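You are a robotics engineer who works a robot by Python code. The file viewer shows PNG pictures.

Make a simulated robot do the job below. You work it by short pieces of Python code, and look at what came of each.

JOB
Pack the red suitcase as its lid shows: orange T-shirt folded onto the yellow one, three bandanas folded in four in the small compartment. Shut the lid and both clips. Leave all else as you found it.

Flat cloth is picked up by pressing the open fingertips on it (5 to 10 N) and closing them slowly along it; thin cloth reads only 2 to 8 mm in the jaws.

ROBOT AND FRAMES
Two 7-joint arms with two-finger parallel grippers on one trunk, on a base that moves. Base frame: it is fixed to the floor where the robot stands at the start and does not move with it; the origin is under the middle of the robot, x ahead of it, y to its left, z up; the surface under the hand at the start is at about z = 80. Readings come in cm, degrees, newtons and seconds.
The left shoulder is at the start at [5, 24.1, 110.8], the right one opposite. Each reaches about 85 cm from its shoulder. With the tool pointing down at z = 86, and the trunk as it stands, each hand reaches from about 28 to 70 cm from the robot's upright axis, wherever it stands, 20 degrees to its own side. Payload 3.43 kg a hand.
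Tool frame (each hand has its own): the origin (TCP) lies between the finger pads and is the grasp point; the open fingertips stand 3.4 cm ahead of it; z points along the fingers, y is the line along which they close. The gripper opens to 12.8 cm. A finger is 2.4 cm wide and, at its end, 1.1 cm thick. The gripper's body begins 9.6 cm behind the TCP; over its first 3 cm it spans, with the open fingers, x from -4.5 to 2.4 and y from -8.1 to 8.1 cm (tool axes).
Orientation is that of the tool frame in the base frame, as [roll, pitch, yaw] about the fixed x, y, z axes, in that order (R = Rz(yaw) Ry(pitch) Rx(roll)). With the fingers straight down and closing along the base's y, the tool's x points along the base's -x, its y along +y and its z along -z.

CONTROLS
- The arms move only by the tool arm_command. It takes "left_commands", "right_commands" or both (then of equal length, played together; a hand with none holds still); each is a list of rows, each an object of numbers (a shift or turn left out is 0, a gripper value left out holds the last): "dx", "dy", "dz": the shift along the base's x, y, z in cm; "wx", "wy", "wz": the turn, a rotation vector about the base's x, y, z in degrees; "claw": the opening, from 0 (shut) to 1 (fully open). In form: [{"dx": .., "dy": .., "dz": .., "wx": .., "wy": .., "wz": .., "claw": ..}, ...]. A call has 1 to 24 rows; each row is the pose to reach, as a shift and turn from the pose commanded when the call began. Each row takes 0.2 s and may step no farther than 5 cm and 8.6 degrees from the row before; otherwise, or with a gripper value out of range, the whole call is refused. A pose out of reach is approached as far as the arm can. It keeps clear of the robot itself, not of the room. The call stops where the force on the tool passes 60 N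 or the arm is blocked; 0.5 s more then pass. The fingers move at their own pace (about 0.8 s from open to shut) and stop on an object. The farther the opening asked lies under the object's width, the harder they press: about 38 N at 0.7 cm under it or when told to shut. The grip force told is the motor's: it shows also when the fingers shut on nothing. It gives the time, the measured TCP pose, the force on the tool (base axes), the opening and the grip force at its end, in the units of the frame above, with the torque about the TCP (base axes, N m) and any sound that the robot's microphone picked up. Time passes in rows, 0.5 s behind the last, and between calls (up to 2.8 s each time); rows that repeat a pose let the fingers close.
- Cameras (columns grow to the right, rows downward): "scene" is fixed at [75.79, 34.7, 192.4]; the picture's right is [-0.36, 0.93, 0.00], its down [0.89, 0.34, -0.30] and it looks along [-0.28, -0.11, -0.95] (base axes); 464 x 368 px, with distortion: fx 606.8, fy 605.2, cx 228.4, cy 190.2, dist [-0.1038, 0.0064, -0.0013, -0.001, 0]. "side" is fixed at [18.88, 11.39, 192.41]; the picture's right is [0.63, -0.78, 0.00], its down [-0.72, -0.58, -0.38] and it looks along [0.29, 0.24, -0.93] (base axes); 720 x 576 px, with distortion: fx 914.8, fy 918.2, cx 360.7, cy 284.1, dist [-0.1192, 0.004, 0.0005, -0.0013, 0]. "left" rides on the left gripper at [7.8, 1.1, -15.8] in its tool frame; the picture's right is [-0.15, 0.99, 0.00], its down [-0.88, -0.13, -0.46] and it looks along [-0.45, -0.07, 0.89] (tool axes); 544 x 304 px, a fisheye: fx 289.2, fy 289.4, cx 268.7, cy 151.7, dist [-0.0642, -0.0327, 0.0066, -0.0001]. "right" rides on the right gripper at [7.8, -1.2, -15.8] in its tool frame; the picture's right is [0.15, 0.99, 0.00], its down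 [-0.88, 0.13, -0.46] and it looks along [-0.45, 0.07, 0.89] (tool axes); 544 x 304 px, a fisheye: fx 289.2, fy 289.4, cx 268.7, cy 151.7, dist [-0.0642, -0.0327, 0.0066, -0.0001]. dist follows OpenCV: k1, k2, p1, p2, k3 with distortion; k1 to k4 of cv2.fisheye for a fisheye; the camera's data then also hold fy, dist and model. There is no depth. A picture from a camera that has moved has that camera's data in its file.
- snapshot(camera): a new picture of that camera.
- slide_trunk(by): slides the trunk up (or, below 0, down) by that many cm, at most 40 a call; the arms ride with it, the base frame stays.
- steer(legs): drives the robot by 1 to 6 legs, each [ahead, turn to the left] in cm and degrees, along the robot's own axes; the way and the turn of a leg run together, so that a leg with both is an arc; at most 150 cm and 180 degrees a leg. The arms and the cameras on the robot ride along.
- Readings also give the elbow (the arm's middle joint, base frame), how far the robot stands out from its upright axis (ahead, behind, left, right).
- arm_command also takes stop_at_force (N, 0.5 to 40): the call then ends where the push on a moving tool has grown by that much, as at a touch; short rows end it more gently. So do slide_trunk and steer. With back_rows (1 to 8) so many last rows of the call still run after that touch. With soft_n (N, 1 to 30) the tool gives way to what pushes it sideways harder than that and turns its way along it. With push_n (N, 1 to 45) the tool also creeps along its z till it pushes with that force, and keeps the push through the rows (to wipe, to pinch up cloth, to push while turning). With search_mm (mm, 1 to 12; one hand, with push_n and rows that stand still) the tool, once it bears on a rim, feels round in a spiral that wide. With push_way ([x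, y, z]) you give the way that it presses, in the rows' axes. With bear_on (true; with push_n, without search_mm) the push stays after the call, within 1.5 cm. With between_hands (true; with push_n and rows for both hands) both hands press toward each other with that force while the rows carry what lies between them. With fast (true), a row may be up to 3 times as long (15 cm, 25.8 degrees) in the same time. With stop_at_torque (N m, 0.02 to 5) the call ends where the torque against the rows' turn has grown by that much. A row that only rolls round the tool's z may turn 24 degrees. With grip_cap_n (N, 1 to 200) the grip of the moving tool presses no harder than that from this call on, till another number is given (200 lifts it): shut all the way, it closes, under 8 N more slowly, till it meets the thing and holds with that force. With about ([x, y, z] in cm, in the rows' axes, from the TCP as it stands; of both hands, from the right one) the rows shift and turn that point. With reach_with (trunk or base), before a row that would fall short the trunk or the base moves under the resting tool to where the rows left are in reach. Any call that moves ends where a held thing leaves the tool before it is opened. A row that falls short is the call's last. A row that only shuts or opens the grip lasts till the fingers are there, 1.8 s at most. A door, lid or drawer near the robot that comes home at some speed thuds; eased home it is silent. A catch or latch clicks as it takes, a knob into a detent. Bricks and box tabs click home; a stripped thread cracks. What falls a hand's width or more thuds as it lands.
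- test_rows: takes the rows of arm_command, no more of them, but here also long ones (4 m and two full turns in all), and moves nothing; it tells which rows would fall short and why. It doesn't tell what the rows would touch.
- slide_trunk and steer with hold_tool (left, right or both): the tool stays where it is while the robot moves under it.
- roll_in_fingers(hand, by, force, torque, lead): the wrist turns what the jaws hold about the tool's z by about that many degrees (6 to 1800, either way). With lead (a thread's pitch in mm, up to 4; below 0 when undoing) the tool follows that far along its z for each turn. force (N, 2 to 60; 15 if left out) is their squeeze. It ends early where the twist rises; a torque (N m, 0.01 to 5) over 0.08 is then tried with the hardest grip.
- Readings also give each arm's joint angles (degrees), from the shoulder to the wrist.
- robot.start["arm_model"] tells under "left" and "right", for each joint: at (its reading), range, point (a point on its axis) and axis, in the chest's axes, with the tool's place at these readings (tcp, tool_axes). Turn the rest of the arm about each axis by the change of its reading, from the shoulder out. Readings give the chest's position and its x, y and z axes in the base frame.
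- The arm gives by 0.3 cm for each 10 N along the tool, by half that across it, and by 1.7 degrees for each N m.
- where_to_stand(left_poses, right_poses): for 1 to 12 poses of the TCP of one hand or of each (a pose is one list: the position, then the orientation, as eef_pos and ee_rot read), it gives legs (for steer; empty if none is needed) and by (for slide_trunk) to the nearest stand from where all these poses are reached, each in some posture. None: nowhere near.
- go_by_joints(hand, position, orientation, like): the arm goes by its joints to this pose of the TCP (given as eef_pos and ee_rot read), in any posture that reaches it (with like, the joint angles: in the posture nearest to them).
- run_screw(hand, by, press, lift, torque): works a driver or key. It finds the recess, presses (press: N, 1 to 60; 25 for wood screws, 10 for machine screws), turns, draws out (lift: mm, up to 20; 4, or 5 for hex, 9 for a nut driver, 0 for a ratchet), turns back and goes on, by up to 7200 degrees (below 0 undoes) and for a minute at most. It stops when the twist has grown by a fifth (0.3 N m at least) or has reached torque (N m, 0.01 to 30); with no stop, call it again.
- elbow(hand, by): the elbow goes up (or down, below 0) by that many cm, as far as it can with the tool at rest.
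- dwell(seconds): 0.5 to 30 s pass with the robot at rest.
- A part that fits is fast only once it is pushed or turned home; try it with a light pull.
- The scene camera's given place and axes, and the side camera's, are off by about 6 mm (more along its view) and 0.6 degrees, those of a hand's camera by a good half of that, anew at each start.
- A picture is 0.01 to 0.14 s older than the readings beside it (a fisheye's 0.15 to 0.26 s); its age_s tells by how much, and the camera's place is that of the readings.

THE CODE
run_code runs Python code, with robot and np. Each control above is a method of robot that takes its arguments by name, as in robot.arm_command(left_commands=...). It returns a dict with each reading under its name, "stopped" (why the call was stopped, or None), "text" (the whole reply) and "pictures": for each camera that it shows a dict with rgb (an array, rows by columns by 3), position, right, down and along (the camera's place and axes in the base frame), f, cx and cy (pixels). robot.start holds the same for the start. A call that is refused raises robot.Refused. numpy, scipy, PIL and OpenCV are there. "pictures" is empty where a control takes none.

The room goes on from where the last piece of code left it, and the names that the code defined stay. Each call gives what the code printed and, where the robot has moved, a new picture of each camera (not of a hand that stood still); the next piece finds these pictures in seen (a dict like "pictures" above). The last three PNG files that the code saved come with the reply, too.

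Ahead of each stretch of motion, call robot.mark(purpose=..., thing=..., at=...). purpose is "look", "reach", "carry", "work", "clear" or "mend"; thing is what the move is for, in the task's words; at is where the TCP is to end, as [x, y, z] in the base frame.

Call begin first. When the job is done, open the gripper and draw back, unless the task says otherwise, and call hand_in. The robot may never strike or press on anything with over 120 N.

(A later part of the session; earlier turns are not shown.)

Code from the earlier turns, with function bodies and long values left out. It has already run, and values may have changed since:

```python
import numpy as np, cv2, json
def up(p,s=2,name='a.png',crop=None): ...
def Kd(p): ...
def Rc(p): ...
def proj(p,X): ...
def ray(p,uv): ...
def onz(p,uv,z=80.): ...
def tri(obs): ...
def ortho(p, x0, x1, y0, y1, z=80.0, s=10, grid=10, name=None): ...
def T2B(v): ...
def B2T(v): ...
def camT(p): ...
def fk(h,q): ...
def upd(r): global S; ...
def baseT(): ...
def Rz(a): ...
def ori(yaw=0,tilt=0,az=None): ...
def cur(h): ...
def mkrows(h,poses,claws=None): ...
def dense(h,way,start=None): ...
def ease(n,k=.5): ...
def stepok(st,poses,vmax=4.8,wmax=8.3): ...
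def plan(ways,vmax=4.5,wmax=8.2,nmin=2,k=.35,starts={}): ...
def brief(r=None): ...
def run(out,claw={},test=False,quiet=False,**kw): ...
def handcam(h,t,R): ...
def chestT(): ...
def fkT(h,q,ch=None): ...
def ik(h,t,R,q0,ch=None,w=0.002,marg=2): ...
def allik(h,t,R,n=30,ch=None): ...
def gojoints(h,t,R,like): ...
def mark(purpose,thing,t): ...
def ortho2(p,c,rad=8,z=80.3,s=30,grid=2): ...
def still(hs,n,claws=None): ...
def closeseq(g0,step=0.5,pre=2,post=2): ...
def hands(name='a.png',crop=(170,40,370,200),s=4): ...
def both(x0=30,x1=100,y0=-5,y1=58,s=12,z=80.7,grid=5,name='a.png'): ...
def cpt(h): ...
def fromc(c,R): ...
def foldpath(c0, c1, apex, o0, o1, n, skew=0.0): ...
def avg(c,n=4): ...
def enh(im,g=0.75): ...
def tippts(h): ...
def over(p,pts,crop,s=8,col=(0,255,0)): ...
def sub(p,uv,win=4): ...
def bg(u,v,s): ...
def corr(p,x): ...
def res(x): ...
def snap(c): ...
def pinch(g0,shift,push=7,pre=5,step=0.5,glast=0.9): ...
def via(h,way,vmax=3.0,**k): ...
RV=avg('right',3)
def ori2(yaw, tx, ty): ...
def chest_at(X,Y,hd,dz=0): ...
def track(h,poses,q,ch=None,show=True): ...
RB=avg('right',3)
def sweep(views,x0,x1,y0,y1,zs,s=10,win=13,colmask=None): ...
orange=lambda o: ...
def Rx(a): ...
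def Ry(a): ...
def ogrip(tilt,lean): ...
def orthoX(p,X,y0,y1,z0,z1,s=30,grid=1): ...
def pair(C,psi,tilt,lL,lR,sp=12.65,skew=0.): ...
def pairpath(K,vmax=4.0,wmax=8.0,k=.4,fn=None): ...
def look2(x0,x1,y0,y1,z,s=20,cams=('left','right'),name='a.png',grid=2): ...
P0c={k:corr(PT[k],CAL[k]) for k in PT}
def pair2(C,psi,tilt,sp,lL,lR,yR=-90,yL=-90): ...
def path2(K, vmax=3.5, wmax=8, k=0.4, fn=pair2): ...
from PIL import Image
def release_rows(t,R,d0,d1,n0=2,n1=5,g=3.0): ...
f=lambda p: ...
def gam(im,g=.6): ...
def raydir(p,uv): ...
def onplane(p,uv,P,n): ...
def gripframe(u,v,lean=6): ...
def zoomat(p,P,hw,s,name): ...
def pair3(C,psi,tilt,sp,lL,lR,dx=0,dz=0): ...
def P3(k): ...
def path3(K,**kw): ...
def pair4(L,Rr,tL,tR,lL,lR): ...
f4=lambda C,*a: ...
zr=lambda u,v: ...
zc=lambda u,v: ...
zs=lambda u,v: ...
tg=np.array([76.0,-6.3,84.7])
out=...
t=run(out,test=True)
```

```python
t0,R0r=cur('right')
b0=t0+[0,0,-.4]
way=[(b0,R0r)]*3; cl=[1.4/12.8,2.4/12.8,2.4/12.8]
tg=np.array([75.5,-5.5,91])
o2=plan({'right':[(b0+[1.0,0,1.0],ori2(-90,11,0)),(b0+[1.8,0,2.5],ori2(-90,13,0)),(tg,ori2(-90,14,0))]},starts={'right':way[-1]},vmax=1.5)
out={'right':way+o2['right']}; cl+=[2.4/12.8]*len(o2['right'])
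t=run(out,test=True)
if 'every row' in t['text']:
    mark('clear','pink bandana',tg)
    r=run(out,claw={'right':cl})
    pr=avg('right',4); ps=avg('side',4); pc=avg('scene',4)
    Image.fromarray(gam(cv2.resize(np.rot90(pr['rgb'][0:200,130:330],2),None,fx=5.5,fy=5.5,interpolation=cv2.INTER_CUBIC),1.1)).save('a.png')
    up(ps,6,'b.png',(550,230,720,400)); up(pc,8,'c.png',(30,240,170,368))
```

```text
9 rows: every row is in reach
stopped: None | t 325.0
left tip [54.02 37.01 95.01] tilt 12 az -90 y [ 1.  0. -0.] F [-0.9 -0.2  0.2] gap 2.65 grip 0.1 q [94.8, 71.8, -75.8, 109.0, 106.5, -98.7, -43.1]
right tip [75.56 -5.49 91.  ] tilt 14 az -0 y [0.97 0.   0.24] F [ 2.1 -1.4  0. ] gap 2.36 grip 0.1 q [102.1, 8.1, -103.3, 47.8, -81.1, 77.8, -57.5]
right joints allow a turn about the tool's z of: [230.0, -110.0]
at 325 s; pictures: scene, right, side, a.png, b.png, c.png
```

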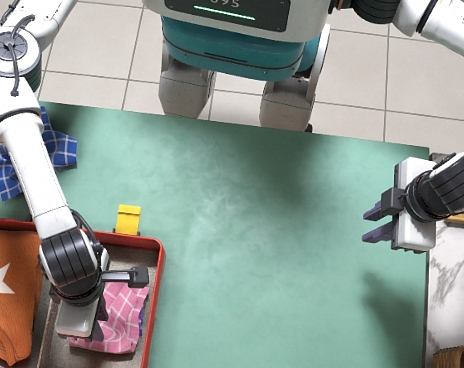

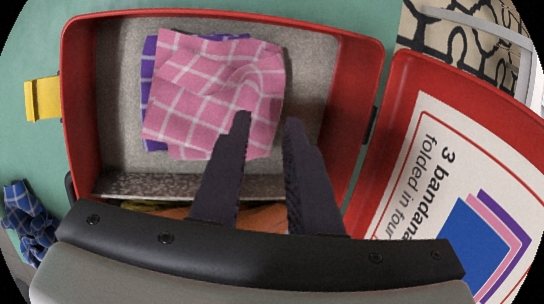

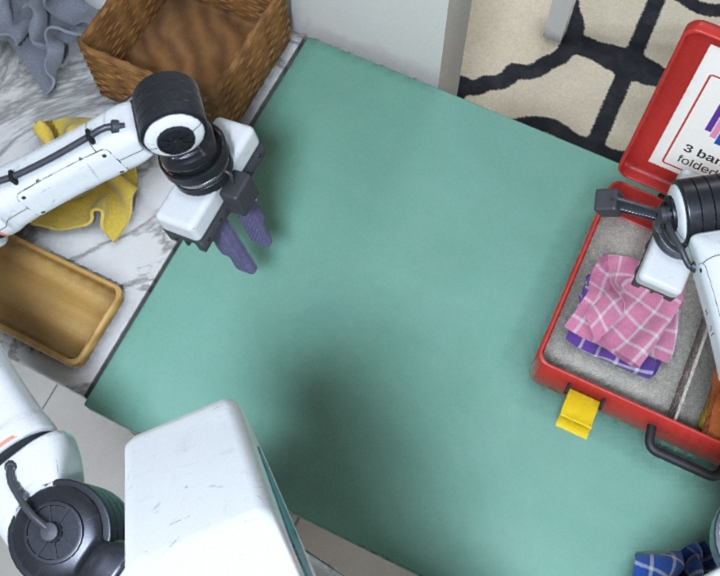

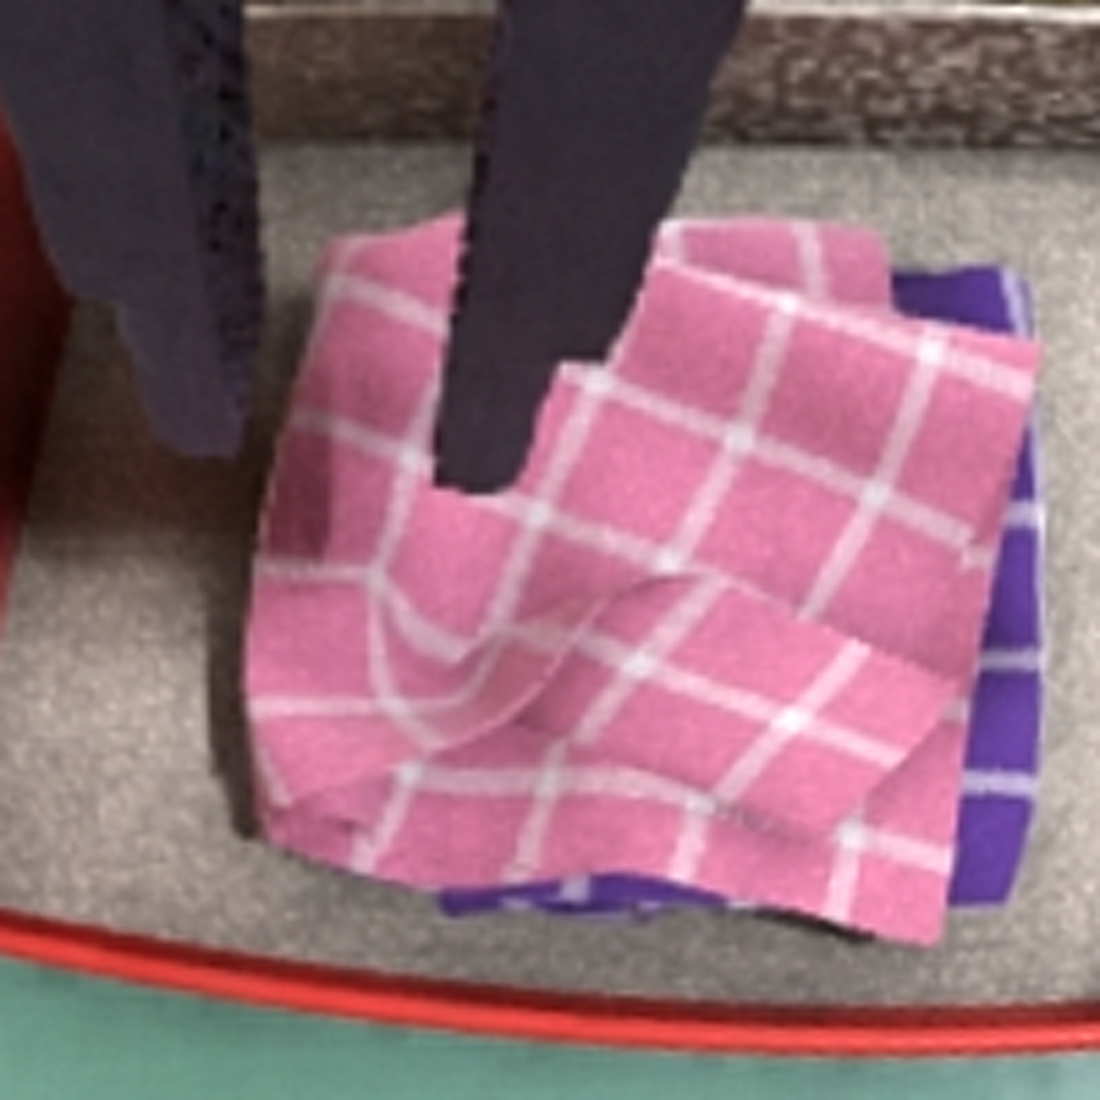

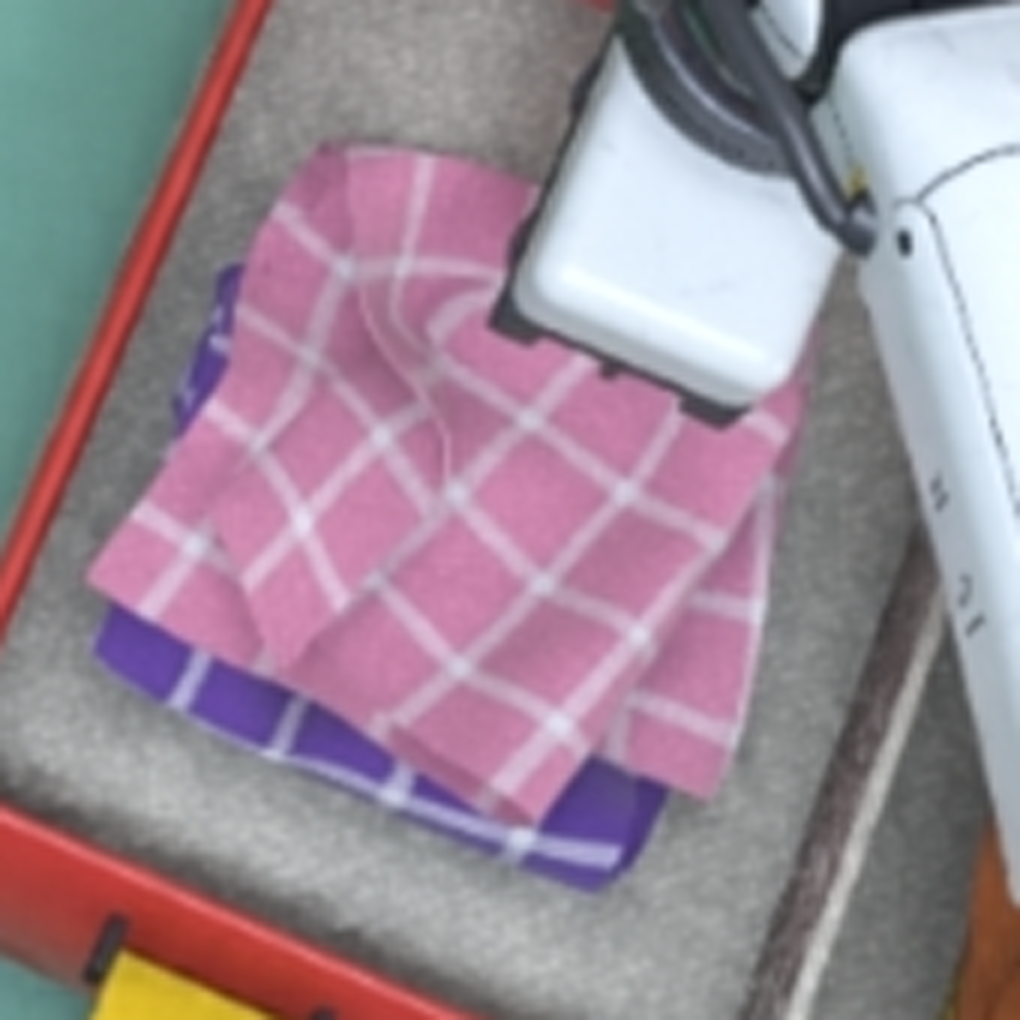

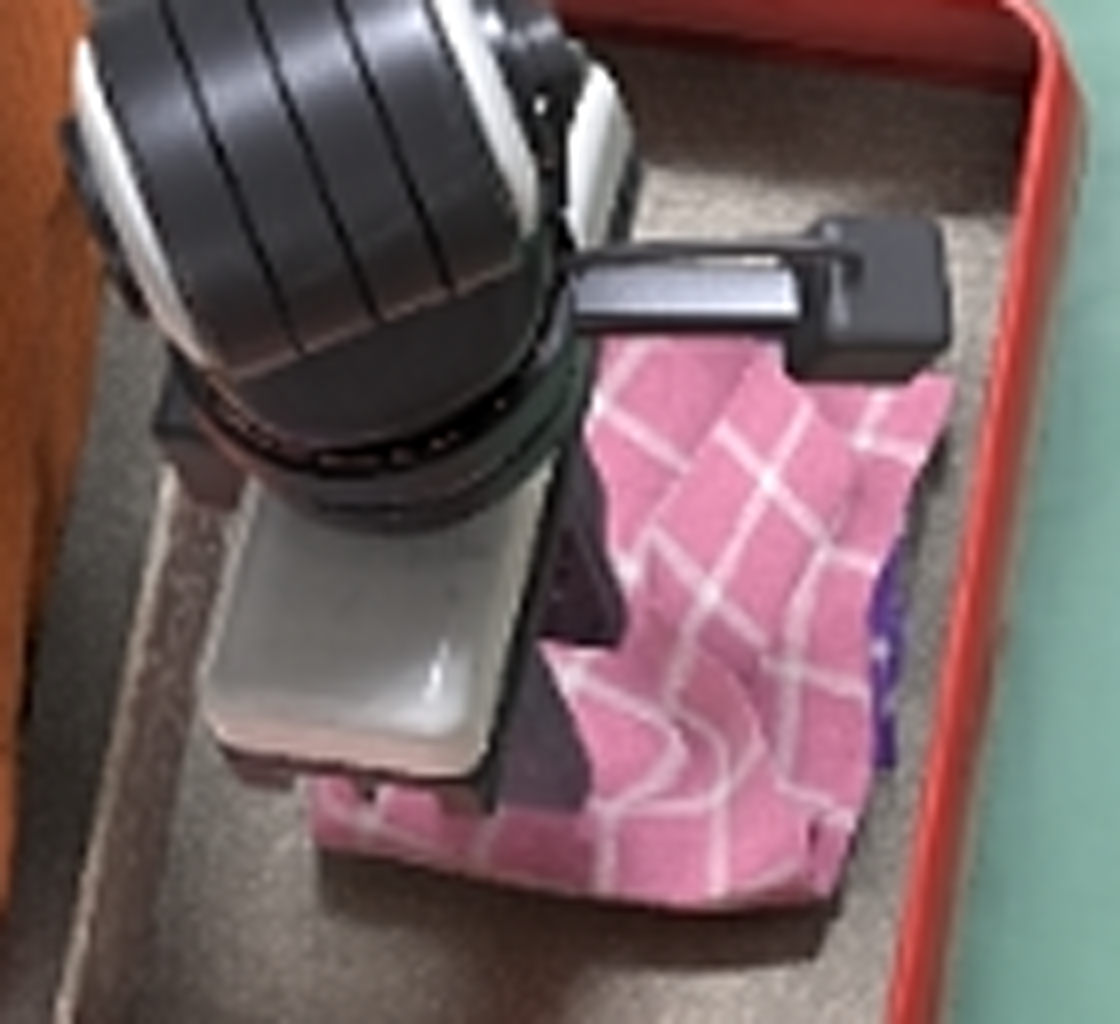

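```python
zr=lambda u,v:(329-((u+.5)/5.5-.5),199-((v+.5)/5.5-.5)); zs=lambda u,v:(550+(u+.5)/6-.5,230+(v+.5)/6-.5); zc=lambda u,v:(30+(u+.5)/8-.5,240+(v+.5)/8-.5)
def T3(n,r_,s_=None,c_=None):
    obs=[(pr,zr(*r_))]+([(ps,zs(*s_))] if s_ else [])+([(pc,zc(*c_))] if c_ else []); q=tri(obs); print(n,q[0].round(2),q[1])
T3('flap x1',(792,720),(302,523),(768,482))
T3('flap x2',(637,665),(382,437),(710,600))
T3('edge c1',(860,648),(342,603),(722,427))
T3('edge c2',(712,578),(425,513),(650,535))
T3('edge c3',(565,645),(430,410))
T3('short edge',(897,760),(248,585),(805,405))
T3('corner',(957,685),(285,668))
T3('main l3c2',(668,562),(455,493),(627,575))
T3('main l4c1',(877,497),(458,667))
T3('main l4c2',(740,440),(540,585))
T3('main l3c3',(537,515),(530,420))
T3('main tube c1',(930,350),(558,722))
T3('under l1c1',(850,835),(195,545),(863,440))
T3('under l1c2',(700,805),(258,445),(828,552))
T3('under l1c3',(548,778),(312,355),(790,675))
T3('under l1c4',(410,772),(345,268))
T3('under corner',(940,943),(88,578),(950,380))
T3('top l1c4',(385,705),(405,272),(718,797))
T3('top l2c4',(375,577),None,(603,808))
zz,sc=sweep([pr,ps],63,81,-14,2,np.arange(81,87,.1),s=12,win=11)
print(np.where(sc>.55,zz,0)[6::12,6::12].round(1))
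Image.fromarray(enh(ortho(pr,62,82,-15,3,z=83.8,s=55,grid=1))).save('a.png')
```

```text
flap x1 [69.5  -3.17 83.1 ] [0.06, 0.0, 0.06]
flap x2 [72.25 -4.09 82.77] [0.06, 0.02, 0.07]
edge c1 [68.38 -4.57 82.64] [0.07, 0.05, 0.12]
edge c2 [71.02 -5.62 82.89] [0.12, 0.1, 0.03]
edge c3 [73.7  -4.83 81.75] [0.15, 0.15]
short edge [67.67 -2.59 83.12] [0.02, 0.01, 0.02]
corner [66.59 -4.06 82.39] [0.02, 0.02]
main l3c2 [71.91 -6.07 82.44] [0.07, 0.04, 0.04]
main l4c1 [68.19 -7.44 82.49] [0.04, 0.04]
main l4c2 [70.74 -8.46 82.45] [0.05, 0.05]
main l3c3 [74.38 -7.02 82.06] [0.01, 0.01]
main tube c1 [67.36 -9.62 83.94] [0.07, 0.07]
under l1c1 [68.27 -1.3  82.57] [0.08, 0.0, 0.08]
under l1c2 [70.88 -1.68 82.82] [0.08, 0.04, 0.12]
under l1c3 [73.62 -2.1  82.22] [0.06, 0.02, 0.06]
under l1c4 [76.09 -2.11 81.81] [0.01, 0.01]
under corner [66.59  0.5  82.53] [0.05, 0.02, 0.04]
top l1c4 [76.57 -3.28 81.95] [0.12, 0.08, 0.07]
top l2c4 [77.13 -5.62 82.33] [0.07, 0.07]
[[84.6 81.4  0.   0.   0.  81.9  0.   0.   0.   0.   0.   0.   0.   0.   0.   0. ]
 [85.8 81.   0.  82.2  0.  82.4  0.   0.   0.   0.   0.   0.   0.   0.   0.   0. ]
 [86.5  0.   0.  82.7 82.6 82.7  0.   0.   0.   0.   0.   0.   0.   0.   0.   0. ]
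 [86.1 81.   0.   0.  82.7 82.3  0.   0.   0.   0.   0.   0.   0.   0.   0.   0. ]
 [86.9 82.1 82.2 82.1  0.  82.1  0.   0.   0.   0.   0.   0.   0.   0.   0.   0. ]
 [84.8 81.1 81.6 81.9 81.6 82.2 81.7  0.   0.   0.   0.   0.   0.   0.   0.   0. ]
 [83.9 81.5 82.2 82.3 82.7  0.   0.  81.8 82.   0.   0.   0.   0.   0.   0.   0. ]
 [84.1  0.  82.5 82.5 82.5 83.1 82.8 82.4 82.4 82.2  0.   0.   0.   0.   0.   0. ]
 [84.6 82.6 82.7 82.8 82.8 82.9 82.9 82.7 82.6 82.5 82.7  0.   0.   0.   0.   0. ]
 [83.6  0.  83.3 83.1 83.2 83.2 83.  82.8 82.5 82.2 82.7 82.8  0.   0.   0.   0. ]
 [84.7 83.1 83.2 83.  83.2 83.4 83.1 82.7 82.5 82.4 82.6  0.  83.9  0.   0.  81.8]
 [83.6  0.  83.1 83.1 83.3 83.1 82.6 82.2 82.2 82.6 82.7  0.  83.9  0.  85.5 81.6]
 [83.7 83.5 82.9 82.6 83.3 82.9 82.6 82.3 82.2 82.6 82.9 84.1  0.   0.  81.7  0. ]
 [82.9 83.3 82.5 82.3 82.8 82.6 82.6 82.4 82.5 82.6  0.  83.7  0.   0.  81.6  0. ]
 [81.  82.3 82.2 82.1 82.1 82.1 82.3 82.3 82.3  0.   0.  83.8 83.6  0.   0.   0. ]
 [81.   0.  82.  82.1 82.2 82.  82.2 82.2 82.2 82.3  0.   0.   0.   0.   0.   0. ]
 [81.   0.   0.   0.   0.   0.   0.   0.   0.   0.   0.   0.   0.   0.   0.   0. ]
 [81.   0.   0.   0.   0.   0.   0.   0.   0.   0.   0.   0.   0.   0.   0.   0. ]]
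at 325 s; pictures: a.png
```

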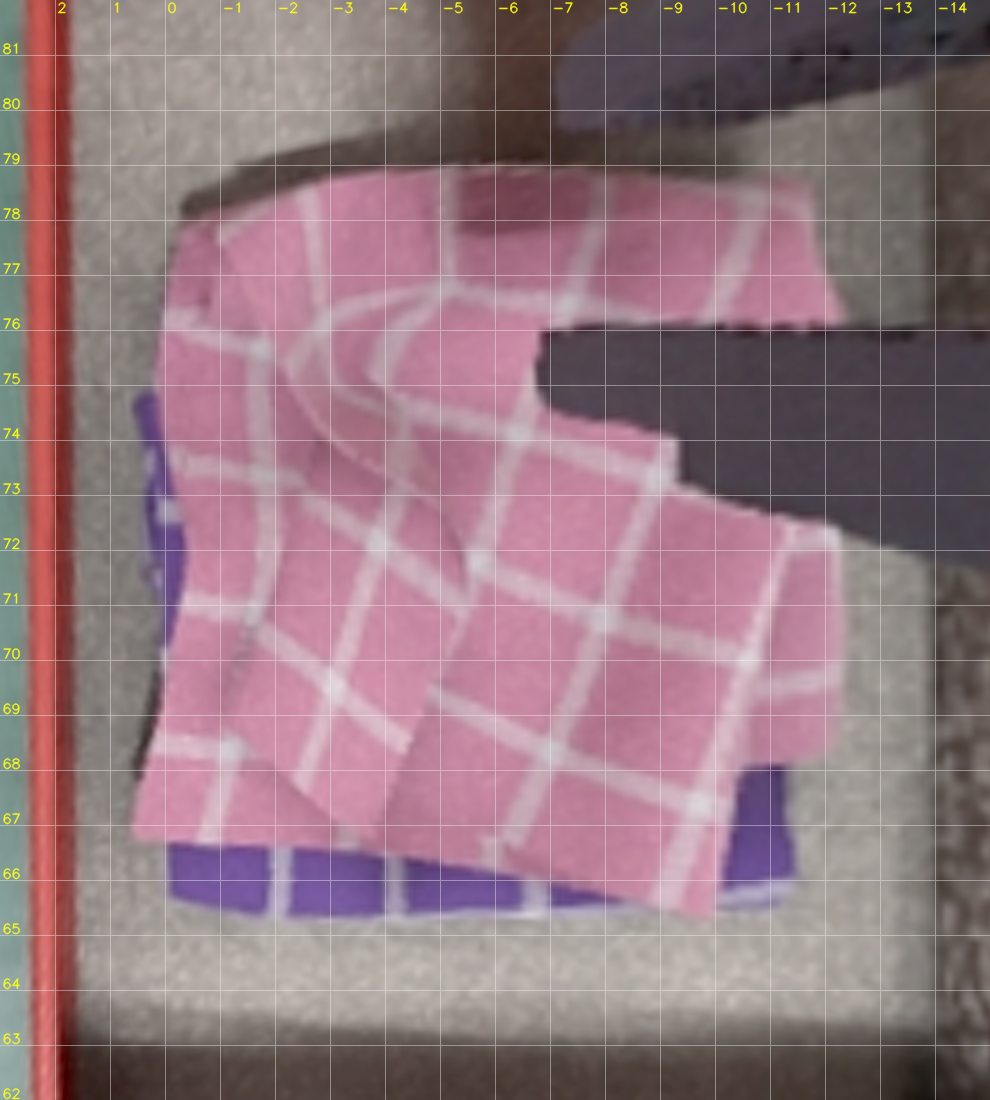

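```python
Rg=ori2(-90,1,-3)
o1=plan({'right':[([71,-7.1,86],ori2(-90,4,-2)),([69.7,-7.3,83.6],Rg),([69.7,-7.2,82.3],Rg)]},vmax=2.0)
o2=plan({'right':[([70.2,-4.8,82.3],Rg),([70.6,-2.6,82.6],Rg),([70.8,-1.2,83.2],Rg),([70.8,-0.9,85],ori2(-90,3,0)),([70.5,-3,90.5],ori2(-90,10,3))]},starts={'right':o1['right'][-1]},vmax=0.9,k=.2)
out={'right':o1['right']+o2['right']}
t=run(out,test=True)
if 'every row' in t['text']:
    mark('mend','pink bandana',[70.8,-1.2,83.2])
    r=run(out,claw={'right':0.})
    pr=avg('right',4); ps=avg('side',4); pc=avg('scene',4)
    Image.fromarray(enh(ortho(pr,62,82,-15,3,z=82.6,s=50,grid=1))).save('a.png')
    up(ps,6,'b.png',(550,230,720,400)); up(pc,8,'c.png',(30,240,170,368))
```

```text
26 rows: every row is in reach
stopped: None | t 331.1
left tip [54.02 37.01 95.01] tilt 12 az -90 y [ 1.  0. -0.] F [ 0.8  0.1 -0.2] gap 2.65 grip 0.0 q [94.8, 71.8, -75.8, 109.0, 106.5, -98.7, -43.1]
right tip [70.52 -2.96 90.55] tilt 11 az 15 y [ 0.98 -0.01  0.18] F [ 0.6  0.7 -0.4] gap 0.0 grip 29.6 q [102.8, 13.6, -101.1, 62.4, -80.1, 79.0, -48.2]
right joints allow a turn about the tool's z of: [220.0, -120.0]
at 331 s; pictures: scene, right, side, a.png, b.png, c.png
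```

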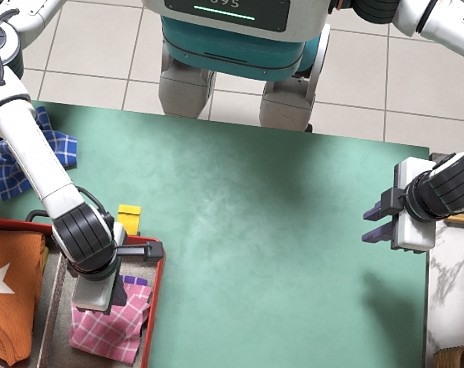

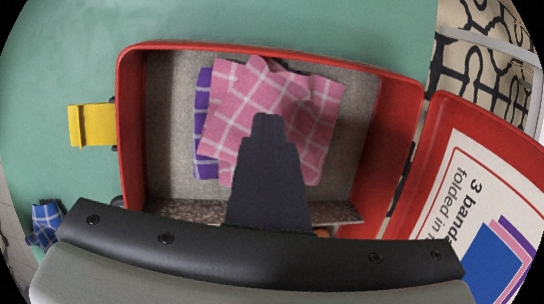

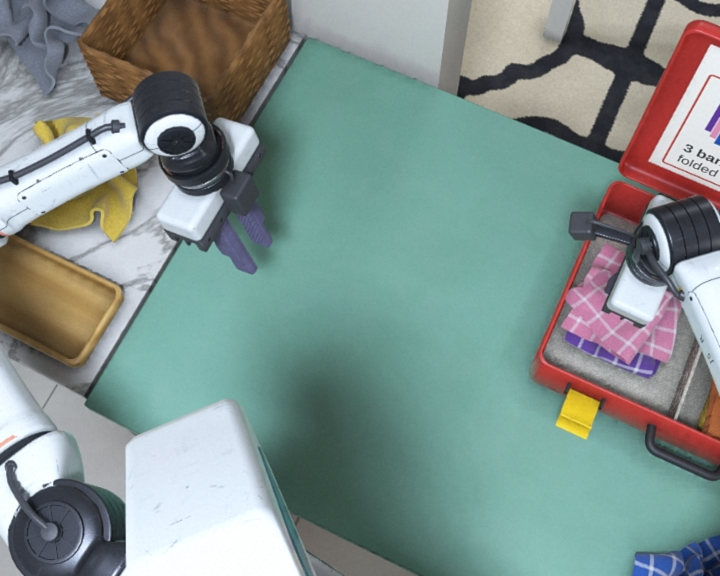

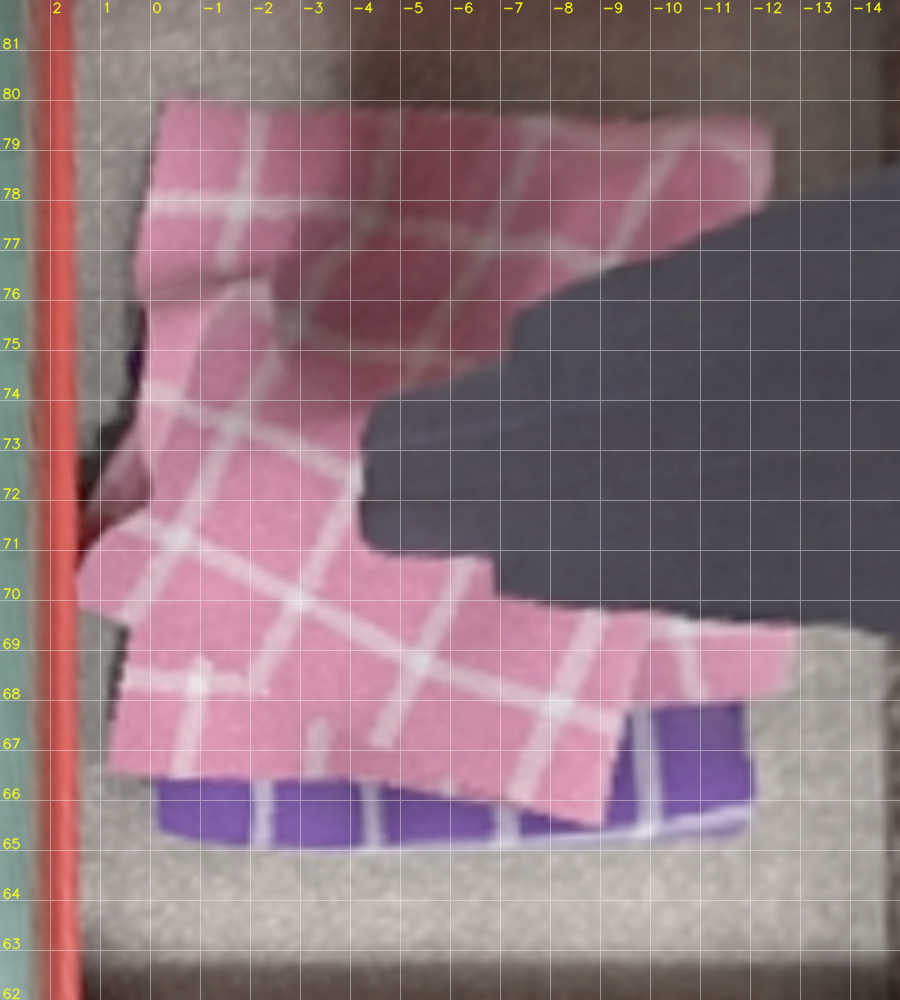

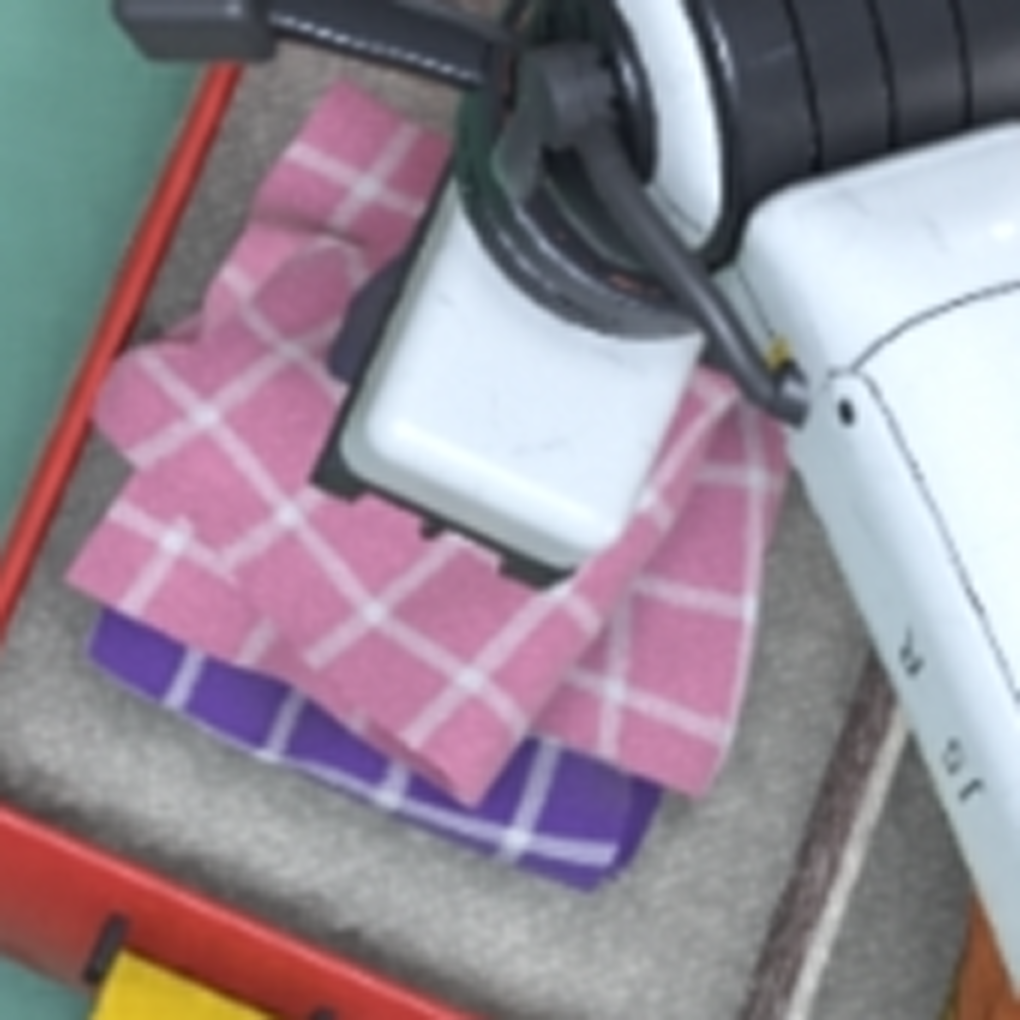

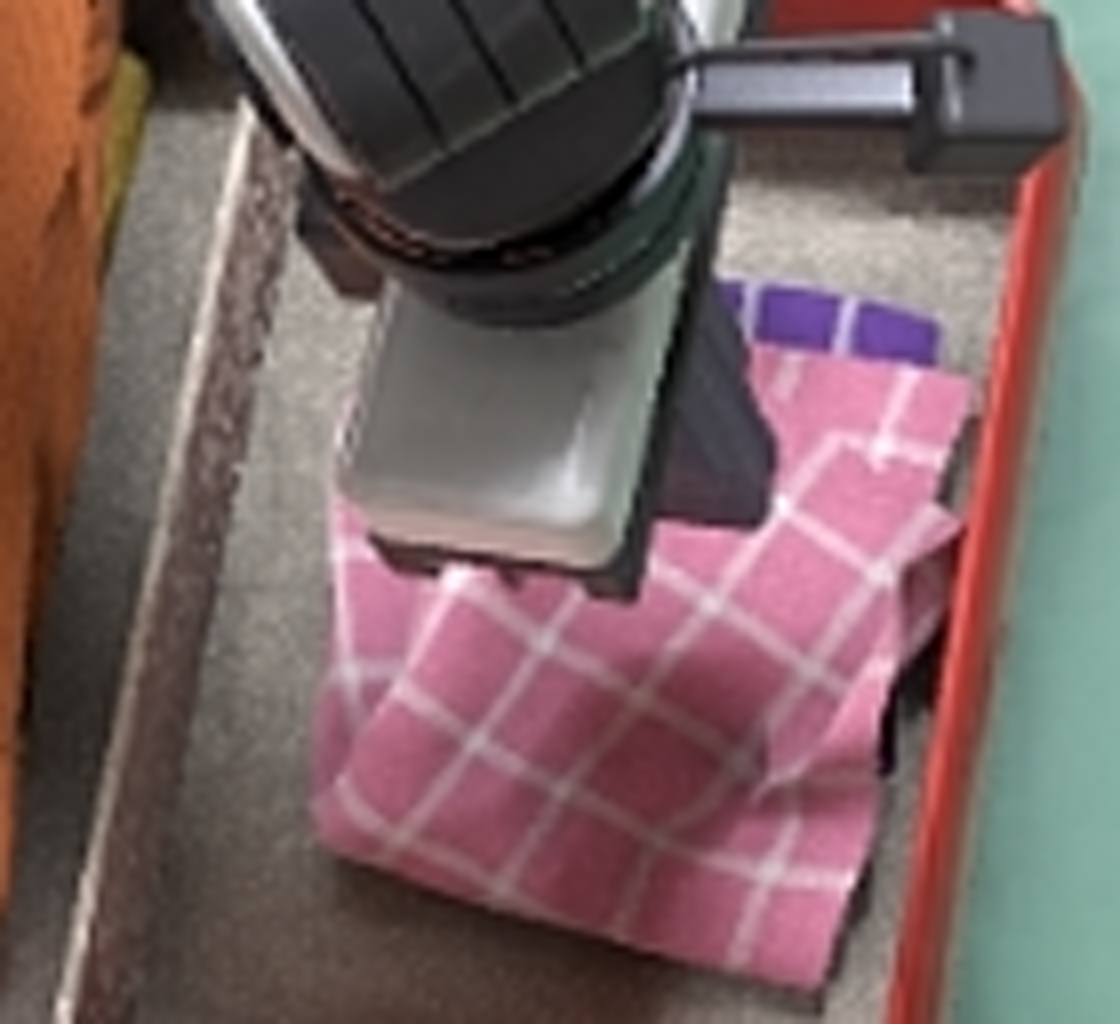

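```python
Ra=ori2(-100,0,0); Rb=ori2(-84,0,0)
o1=plan({'right':[([69.2,-3.8,85.5],ori2(-98,2,0)),([68.9,-3.9,83.2],Ra),([68.9,-3.9,81.95],Ra)]},vmax=2.0)
o2=plan({'right':[([68.3,-5.2,81.9],ori2(-92,0,0)),([67.9,-6.6,81.9],Rb)]},starts={'right':o1['right'][-1]},vmax=0.6,k=.2)
o3=plan({'right':[([67.9,-6.6,84.5],Rb),([64,-7,92],ori2(-90,8,0))]},starts={'right':o2['right'][-1]},vmax=2.5)
out={'right':o1['right']+o2['right']+o3['right']}
t=run(out,test=True)
if 'every row' in t['text']:
    mark('mend','pink bandana',[67.9,-6.6,81.9])
    r=run(out)
    pr=avg('right',4); ps=avg('side',4); pc=avg('scene',4)
    Image.fromarray(enh(ortho(pr,62,82,-15,3,z=82.6,s=50,grid=1))).save('a.png')
    up(ps,6,'b.png',(550,230,720,400)); up(pc,8,'c.png',(30,240,170,368))
```

```text
18 rows: every row is in reach
stopped: None | t 335.2
left tip [54.03 37.01 95.  ] tilt 12 az -90 y [ 1.  0. -0.] F [ 0.7 -1.2 -0.2] gap 2.65 grip 0.0 q [94.8, 71.8, -75.8, 109.0, 106.5, -98.7, -43.1]
right tip [64.08 -7.12 92.06] tilt 8 az 2 y [0.99 0.   0.14] F [-0.9 -0.1 -1.7] gap 0.0 grip 29.1 q [108.0, 25.1, -102.5, 81.4, -79.0, 82.4, -41.9]
right joints allow a turn about the tool's z of: [230.0, -130.0]
at 335 s; pictures: scene, right, side, a.png, b.png, c.png
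```

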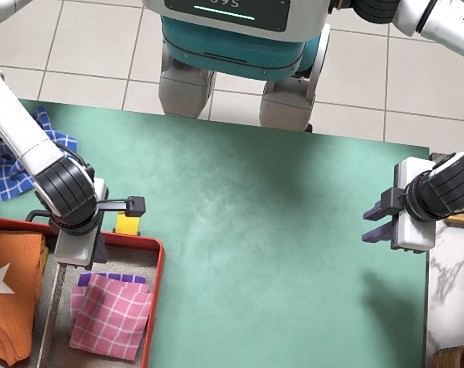

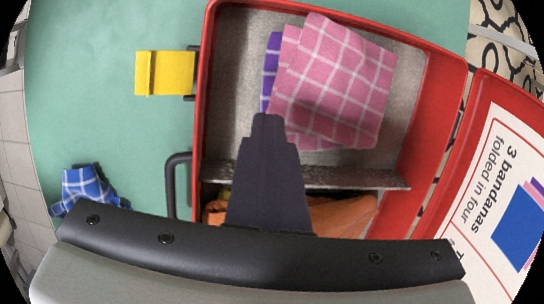

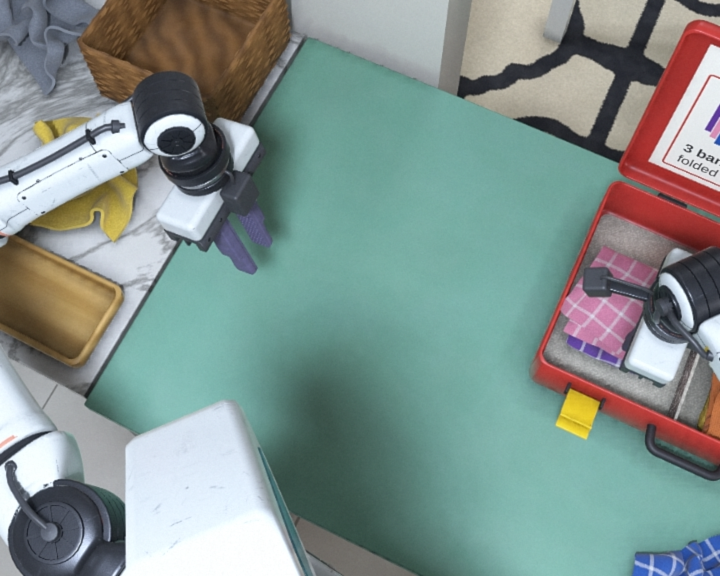

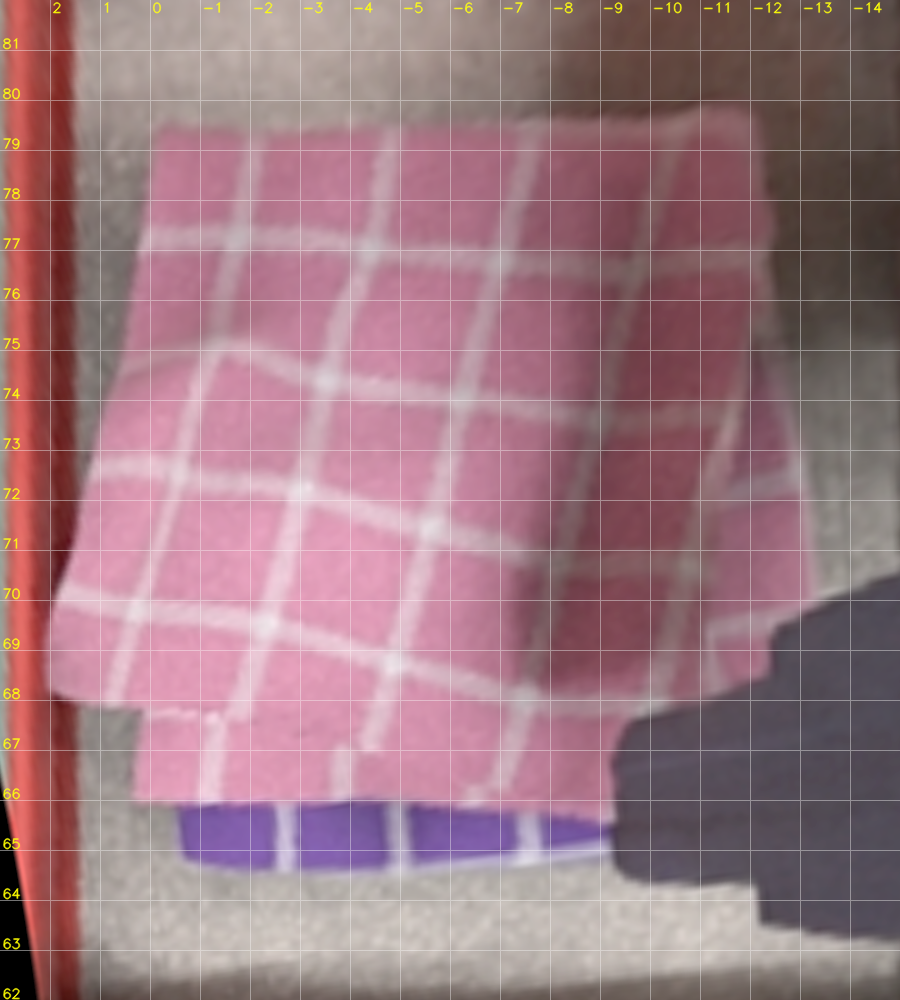

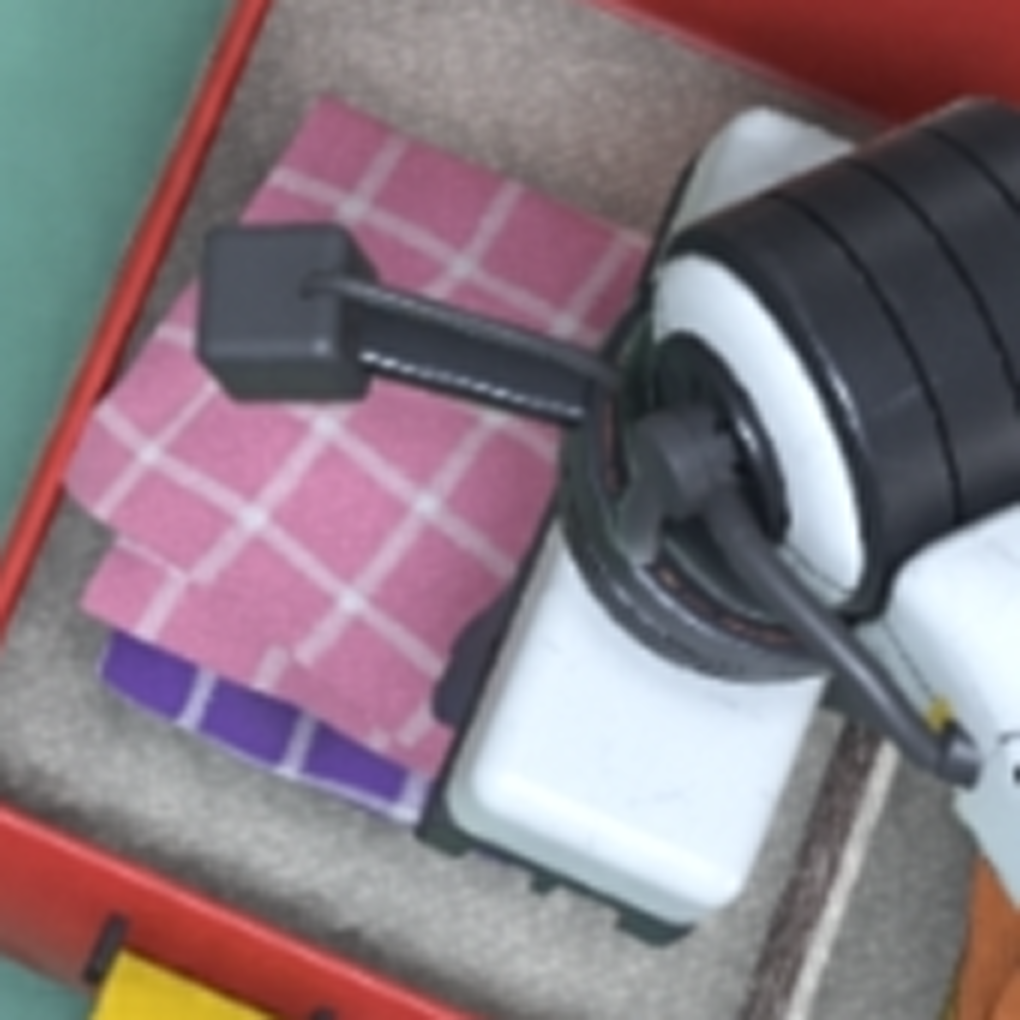

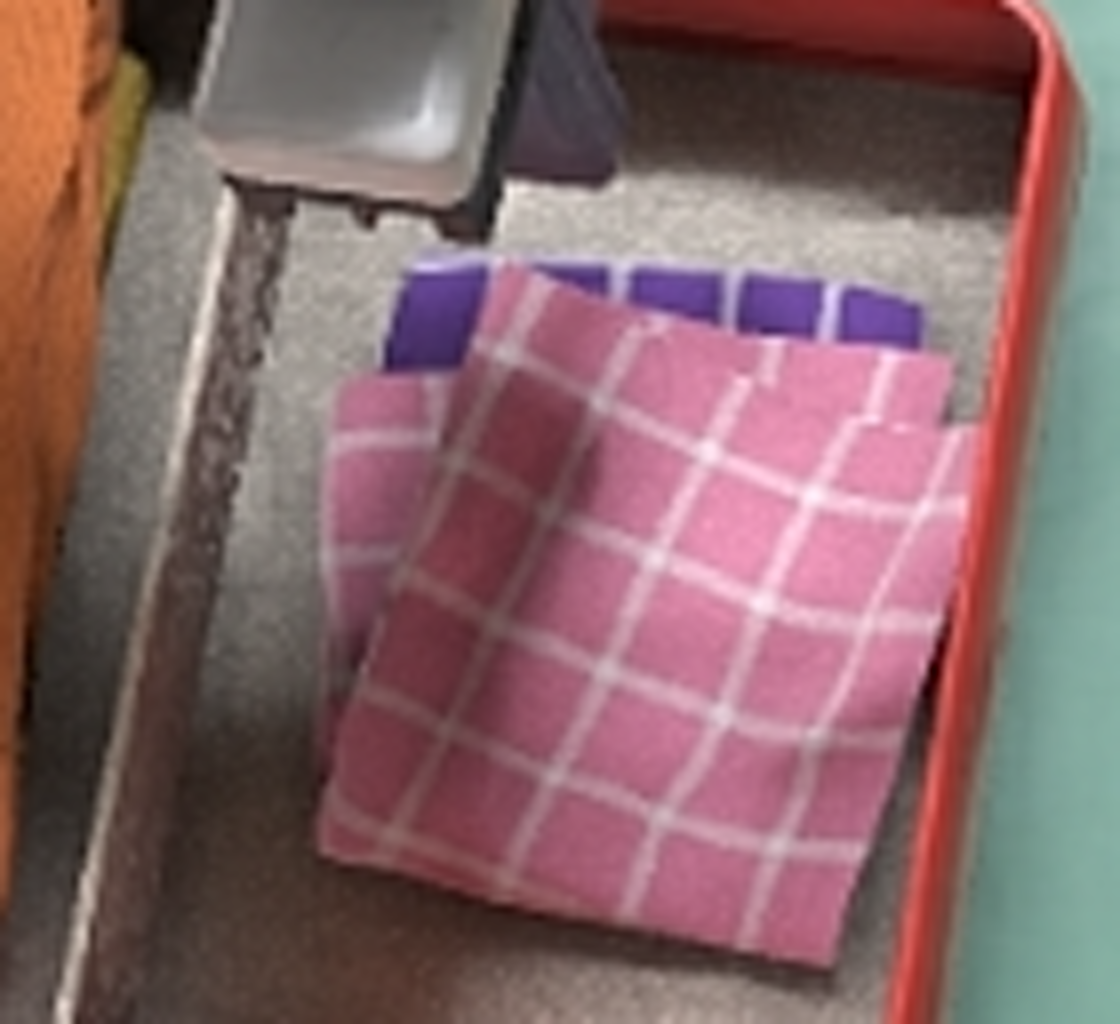

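```python
pc=avg('scene',8); pr=avg('right',8)
o=ortho(pc,60,84,-18,4,z=82.3,s=25,grid=0); hsv=cv2.cvtColor(o,cv2.COLOR_RGB2HSV)
m=(((hsv[...,0]>150)&(hsv[...,0]<176))&(hsv[...,1]>35)).astype(np.uint8); m=cv2.morphologyEx(m,cv2.MORPH_CLOSE,np.ones((13,13))); m=cv2.morphologyEx(m,cv2.MORPH_OPEN,np.ones((15,15)))
cs,_=cv2.findContours(m,cv2.RETR_EXTERNAL,cv2.CHAIN_APPROX_NONE); c=max(cs,key=cv2.contourArea); rc=cv2.minAreaRect(c)
print('area',cv2.contourArea(c)/625,'rect',np.array(rc[1])/25,rc[2])
o2=o.copy(); cv2.drawContours(o2,[c],-1,(255,255,0),1); Image.fromarray(o2).save('a.png')
Image.fromarray(enh(np.hstack([ortho(p,29,57,-42,-14,z=80.8,s=30,grid=2) for p in (P0c['scene'] if isinstance(P0c,dict) and 'scene' in P0c else pc,pr)]))).save('b.png')
print(type(P0c), P0c.keys() if isinstance(P0c,dict) else '', type(RB), type(RV))
```

```text
area 164.216 rect [14.91574951 13.98526123] 4.168032646179199
<class 'dict'> dict_keys(['scene', 'right', 'left', 'side']) <class 'dict'> <class 'dict'>
at 335 s; pictures: a.png, b.png
```

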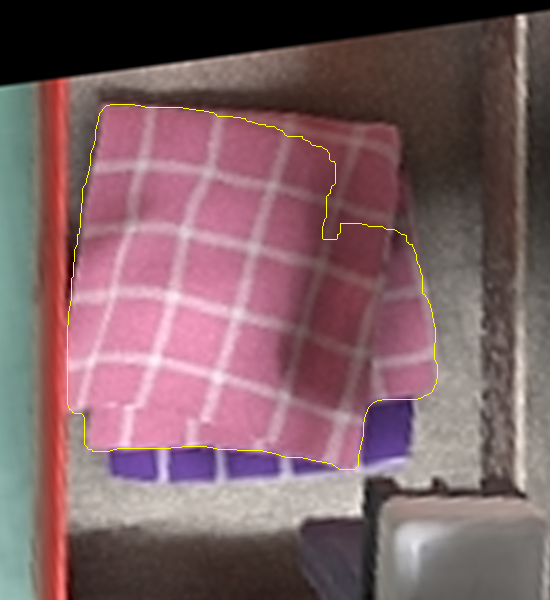

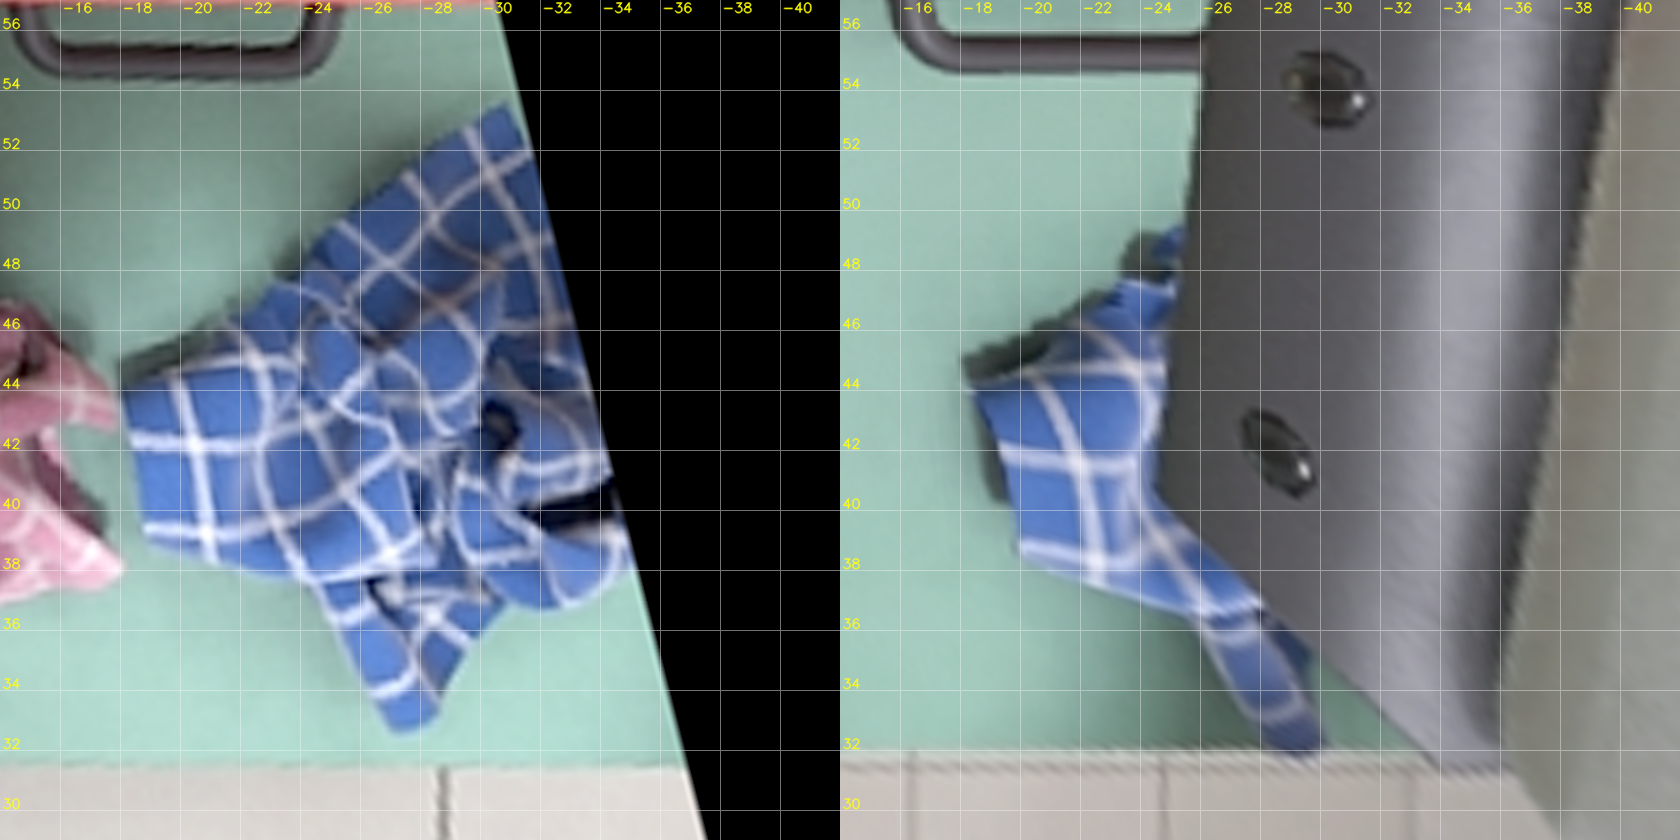

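```python
Ra=ori2(-94,0,0); Rb=ori2(-88,0,0)
o1=plan({'right':[([67.4,-6.7,86],ori2(-93,2,0)),([67.9,-6.7,83.6],Ra),([67.9,-6.8,82.15],Ra)]},vmax=2.0)
o2=plan({'right':[([67.9,-9.6,82.2],Rb)]},starts={'right':o1['right'][-1]},vmax=0.6,k=.2)
o3=plan({'right':[([67.9,-9.7,84.8],Rb),([64,-12,92.5],ori2(-90,6,0))]},starts={'right':o2['right'][-1]},vmax=2.5)
out={'right':o1['right']+o2['right']+o3['right']}
t=run(out,test=True)
if 'every row' in t['text']:
    mark('mend','pink bandana',[67.9,-9.6,82.2])
    r=run(out)
    pr=avg('right',4); ps=avg('side',4); pc=avg('scene',4)
    Image.fromarray(enh(np.hstack([ortho(p,62,82,-16,3,z=82.5,s=40,grid=1) for p in (pc,pr)]))).save('a.png')
    up(pc,8,'c.png',(30,240,170,368))
```

```text
19 rows: every row is in reach
stopped: None | t 339.4
left tip [54.02 37.02 95.  ] tilt 12 az -90 y [ 1.  0. -0.] F [-1.3 -0.8 -0.8] gap 2.65 grip 0.0 q [94.9, 71.8, -75.7, 109.0, 106.5, -98.7, -43.1]
right tip [ 63.94 -11.94  92.42] tilt 6 az -2 y [ 0.99 -0.    0.1 ] F [ 0.5 -0.5 -0.6] gap 0.0 grip 29.2 q [108.3, 29.8, -103.0, 80.0, -77.9, 84.9, -47.6]
right joints allow a turn about the tool's z of: [230.0, -120.0]
at 339 s; pictures: scene, right, side, a.png, c.png
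```

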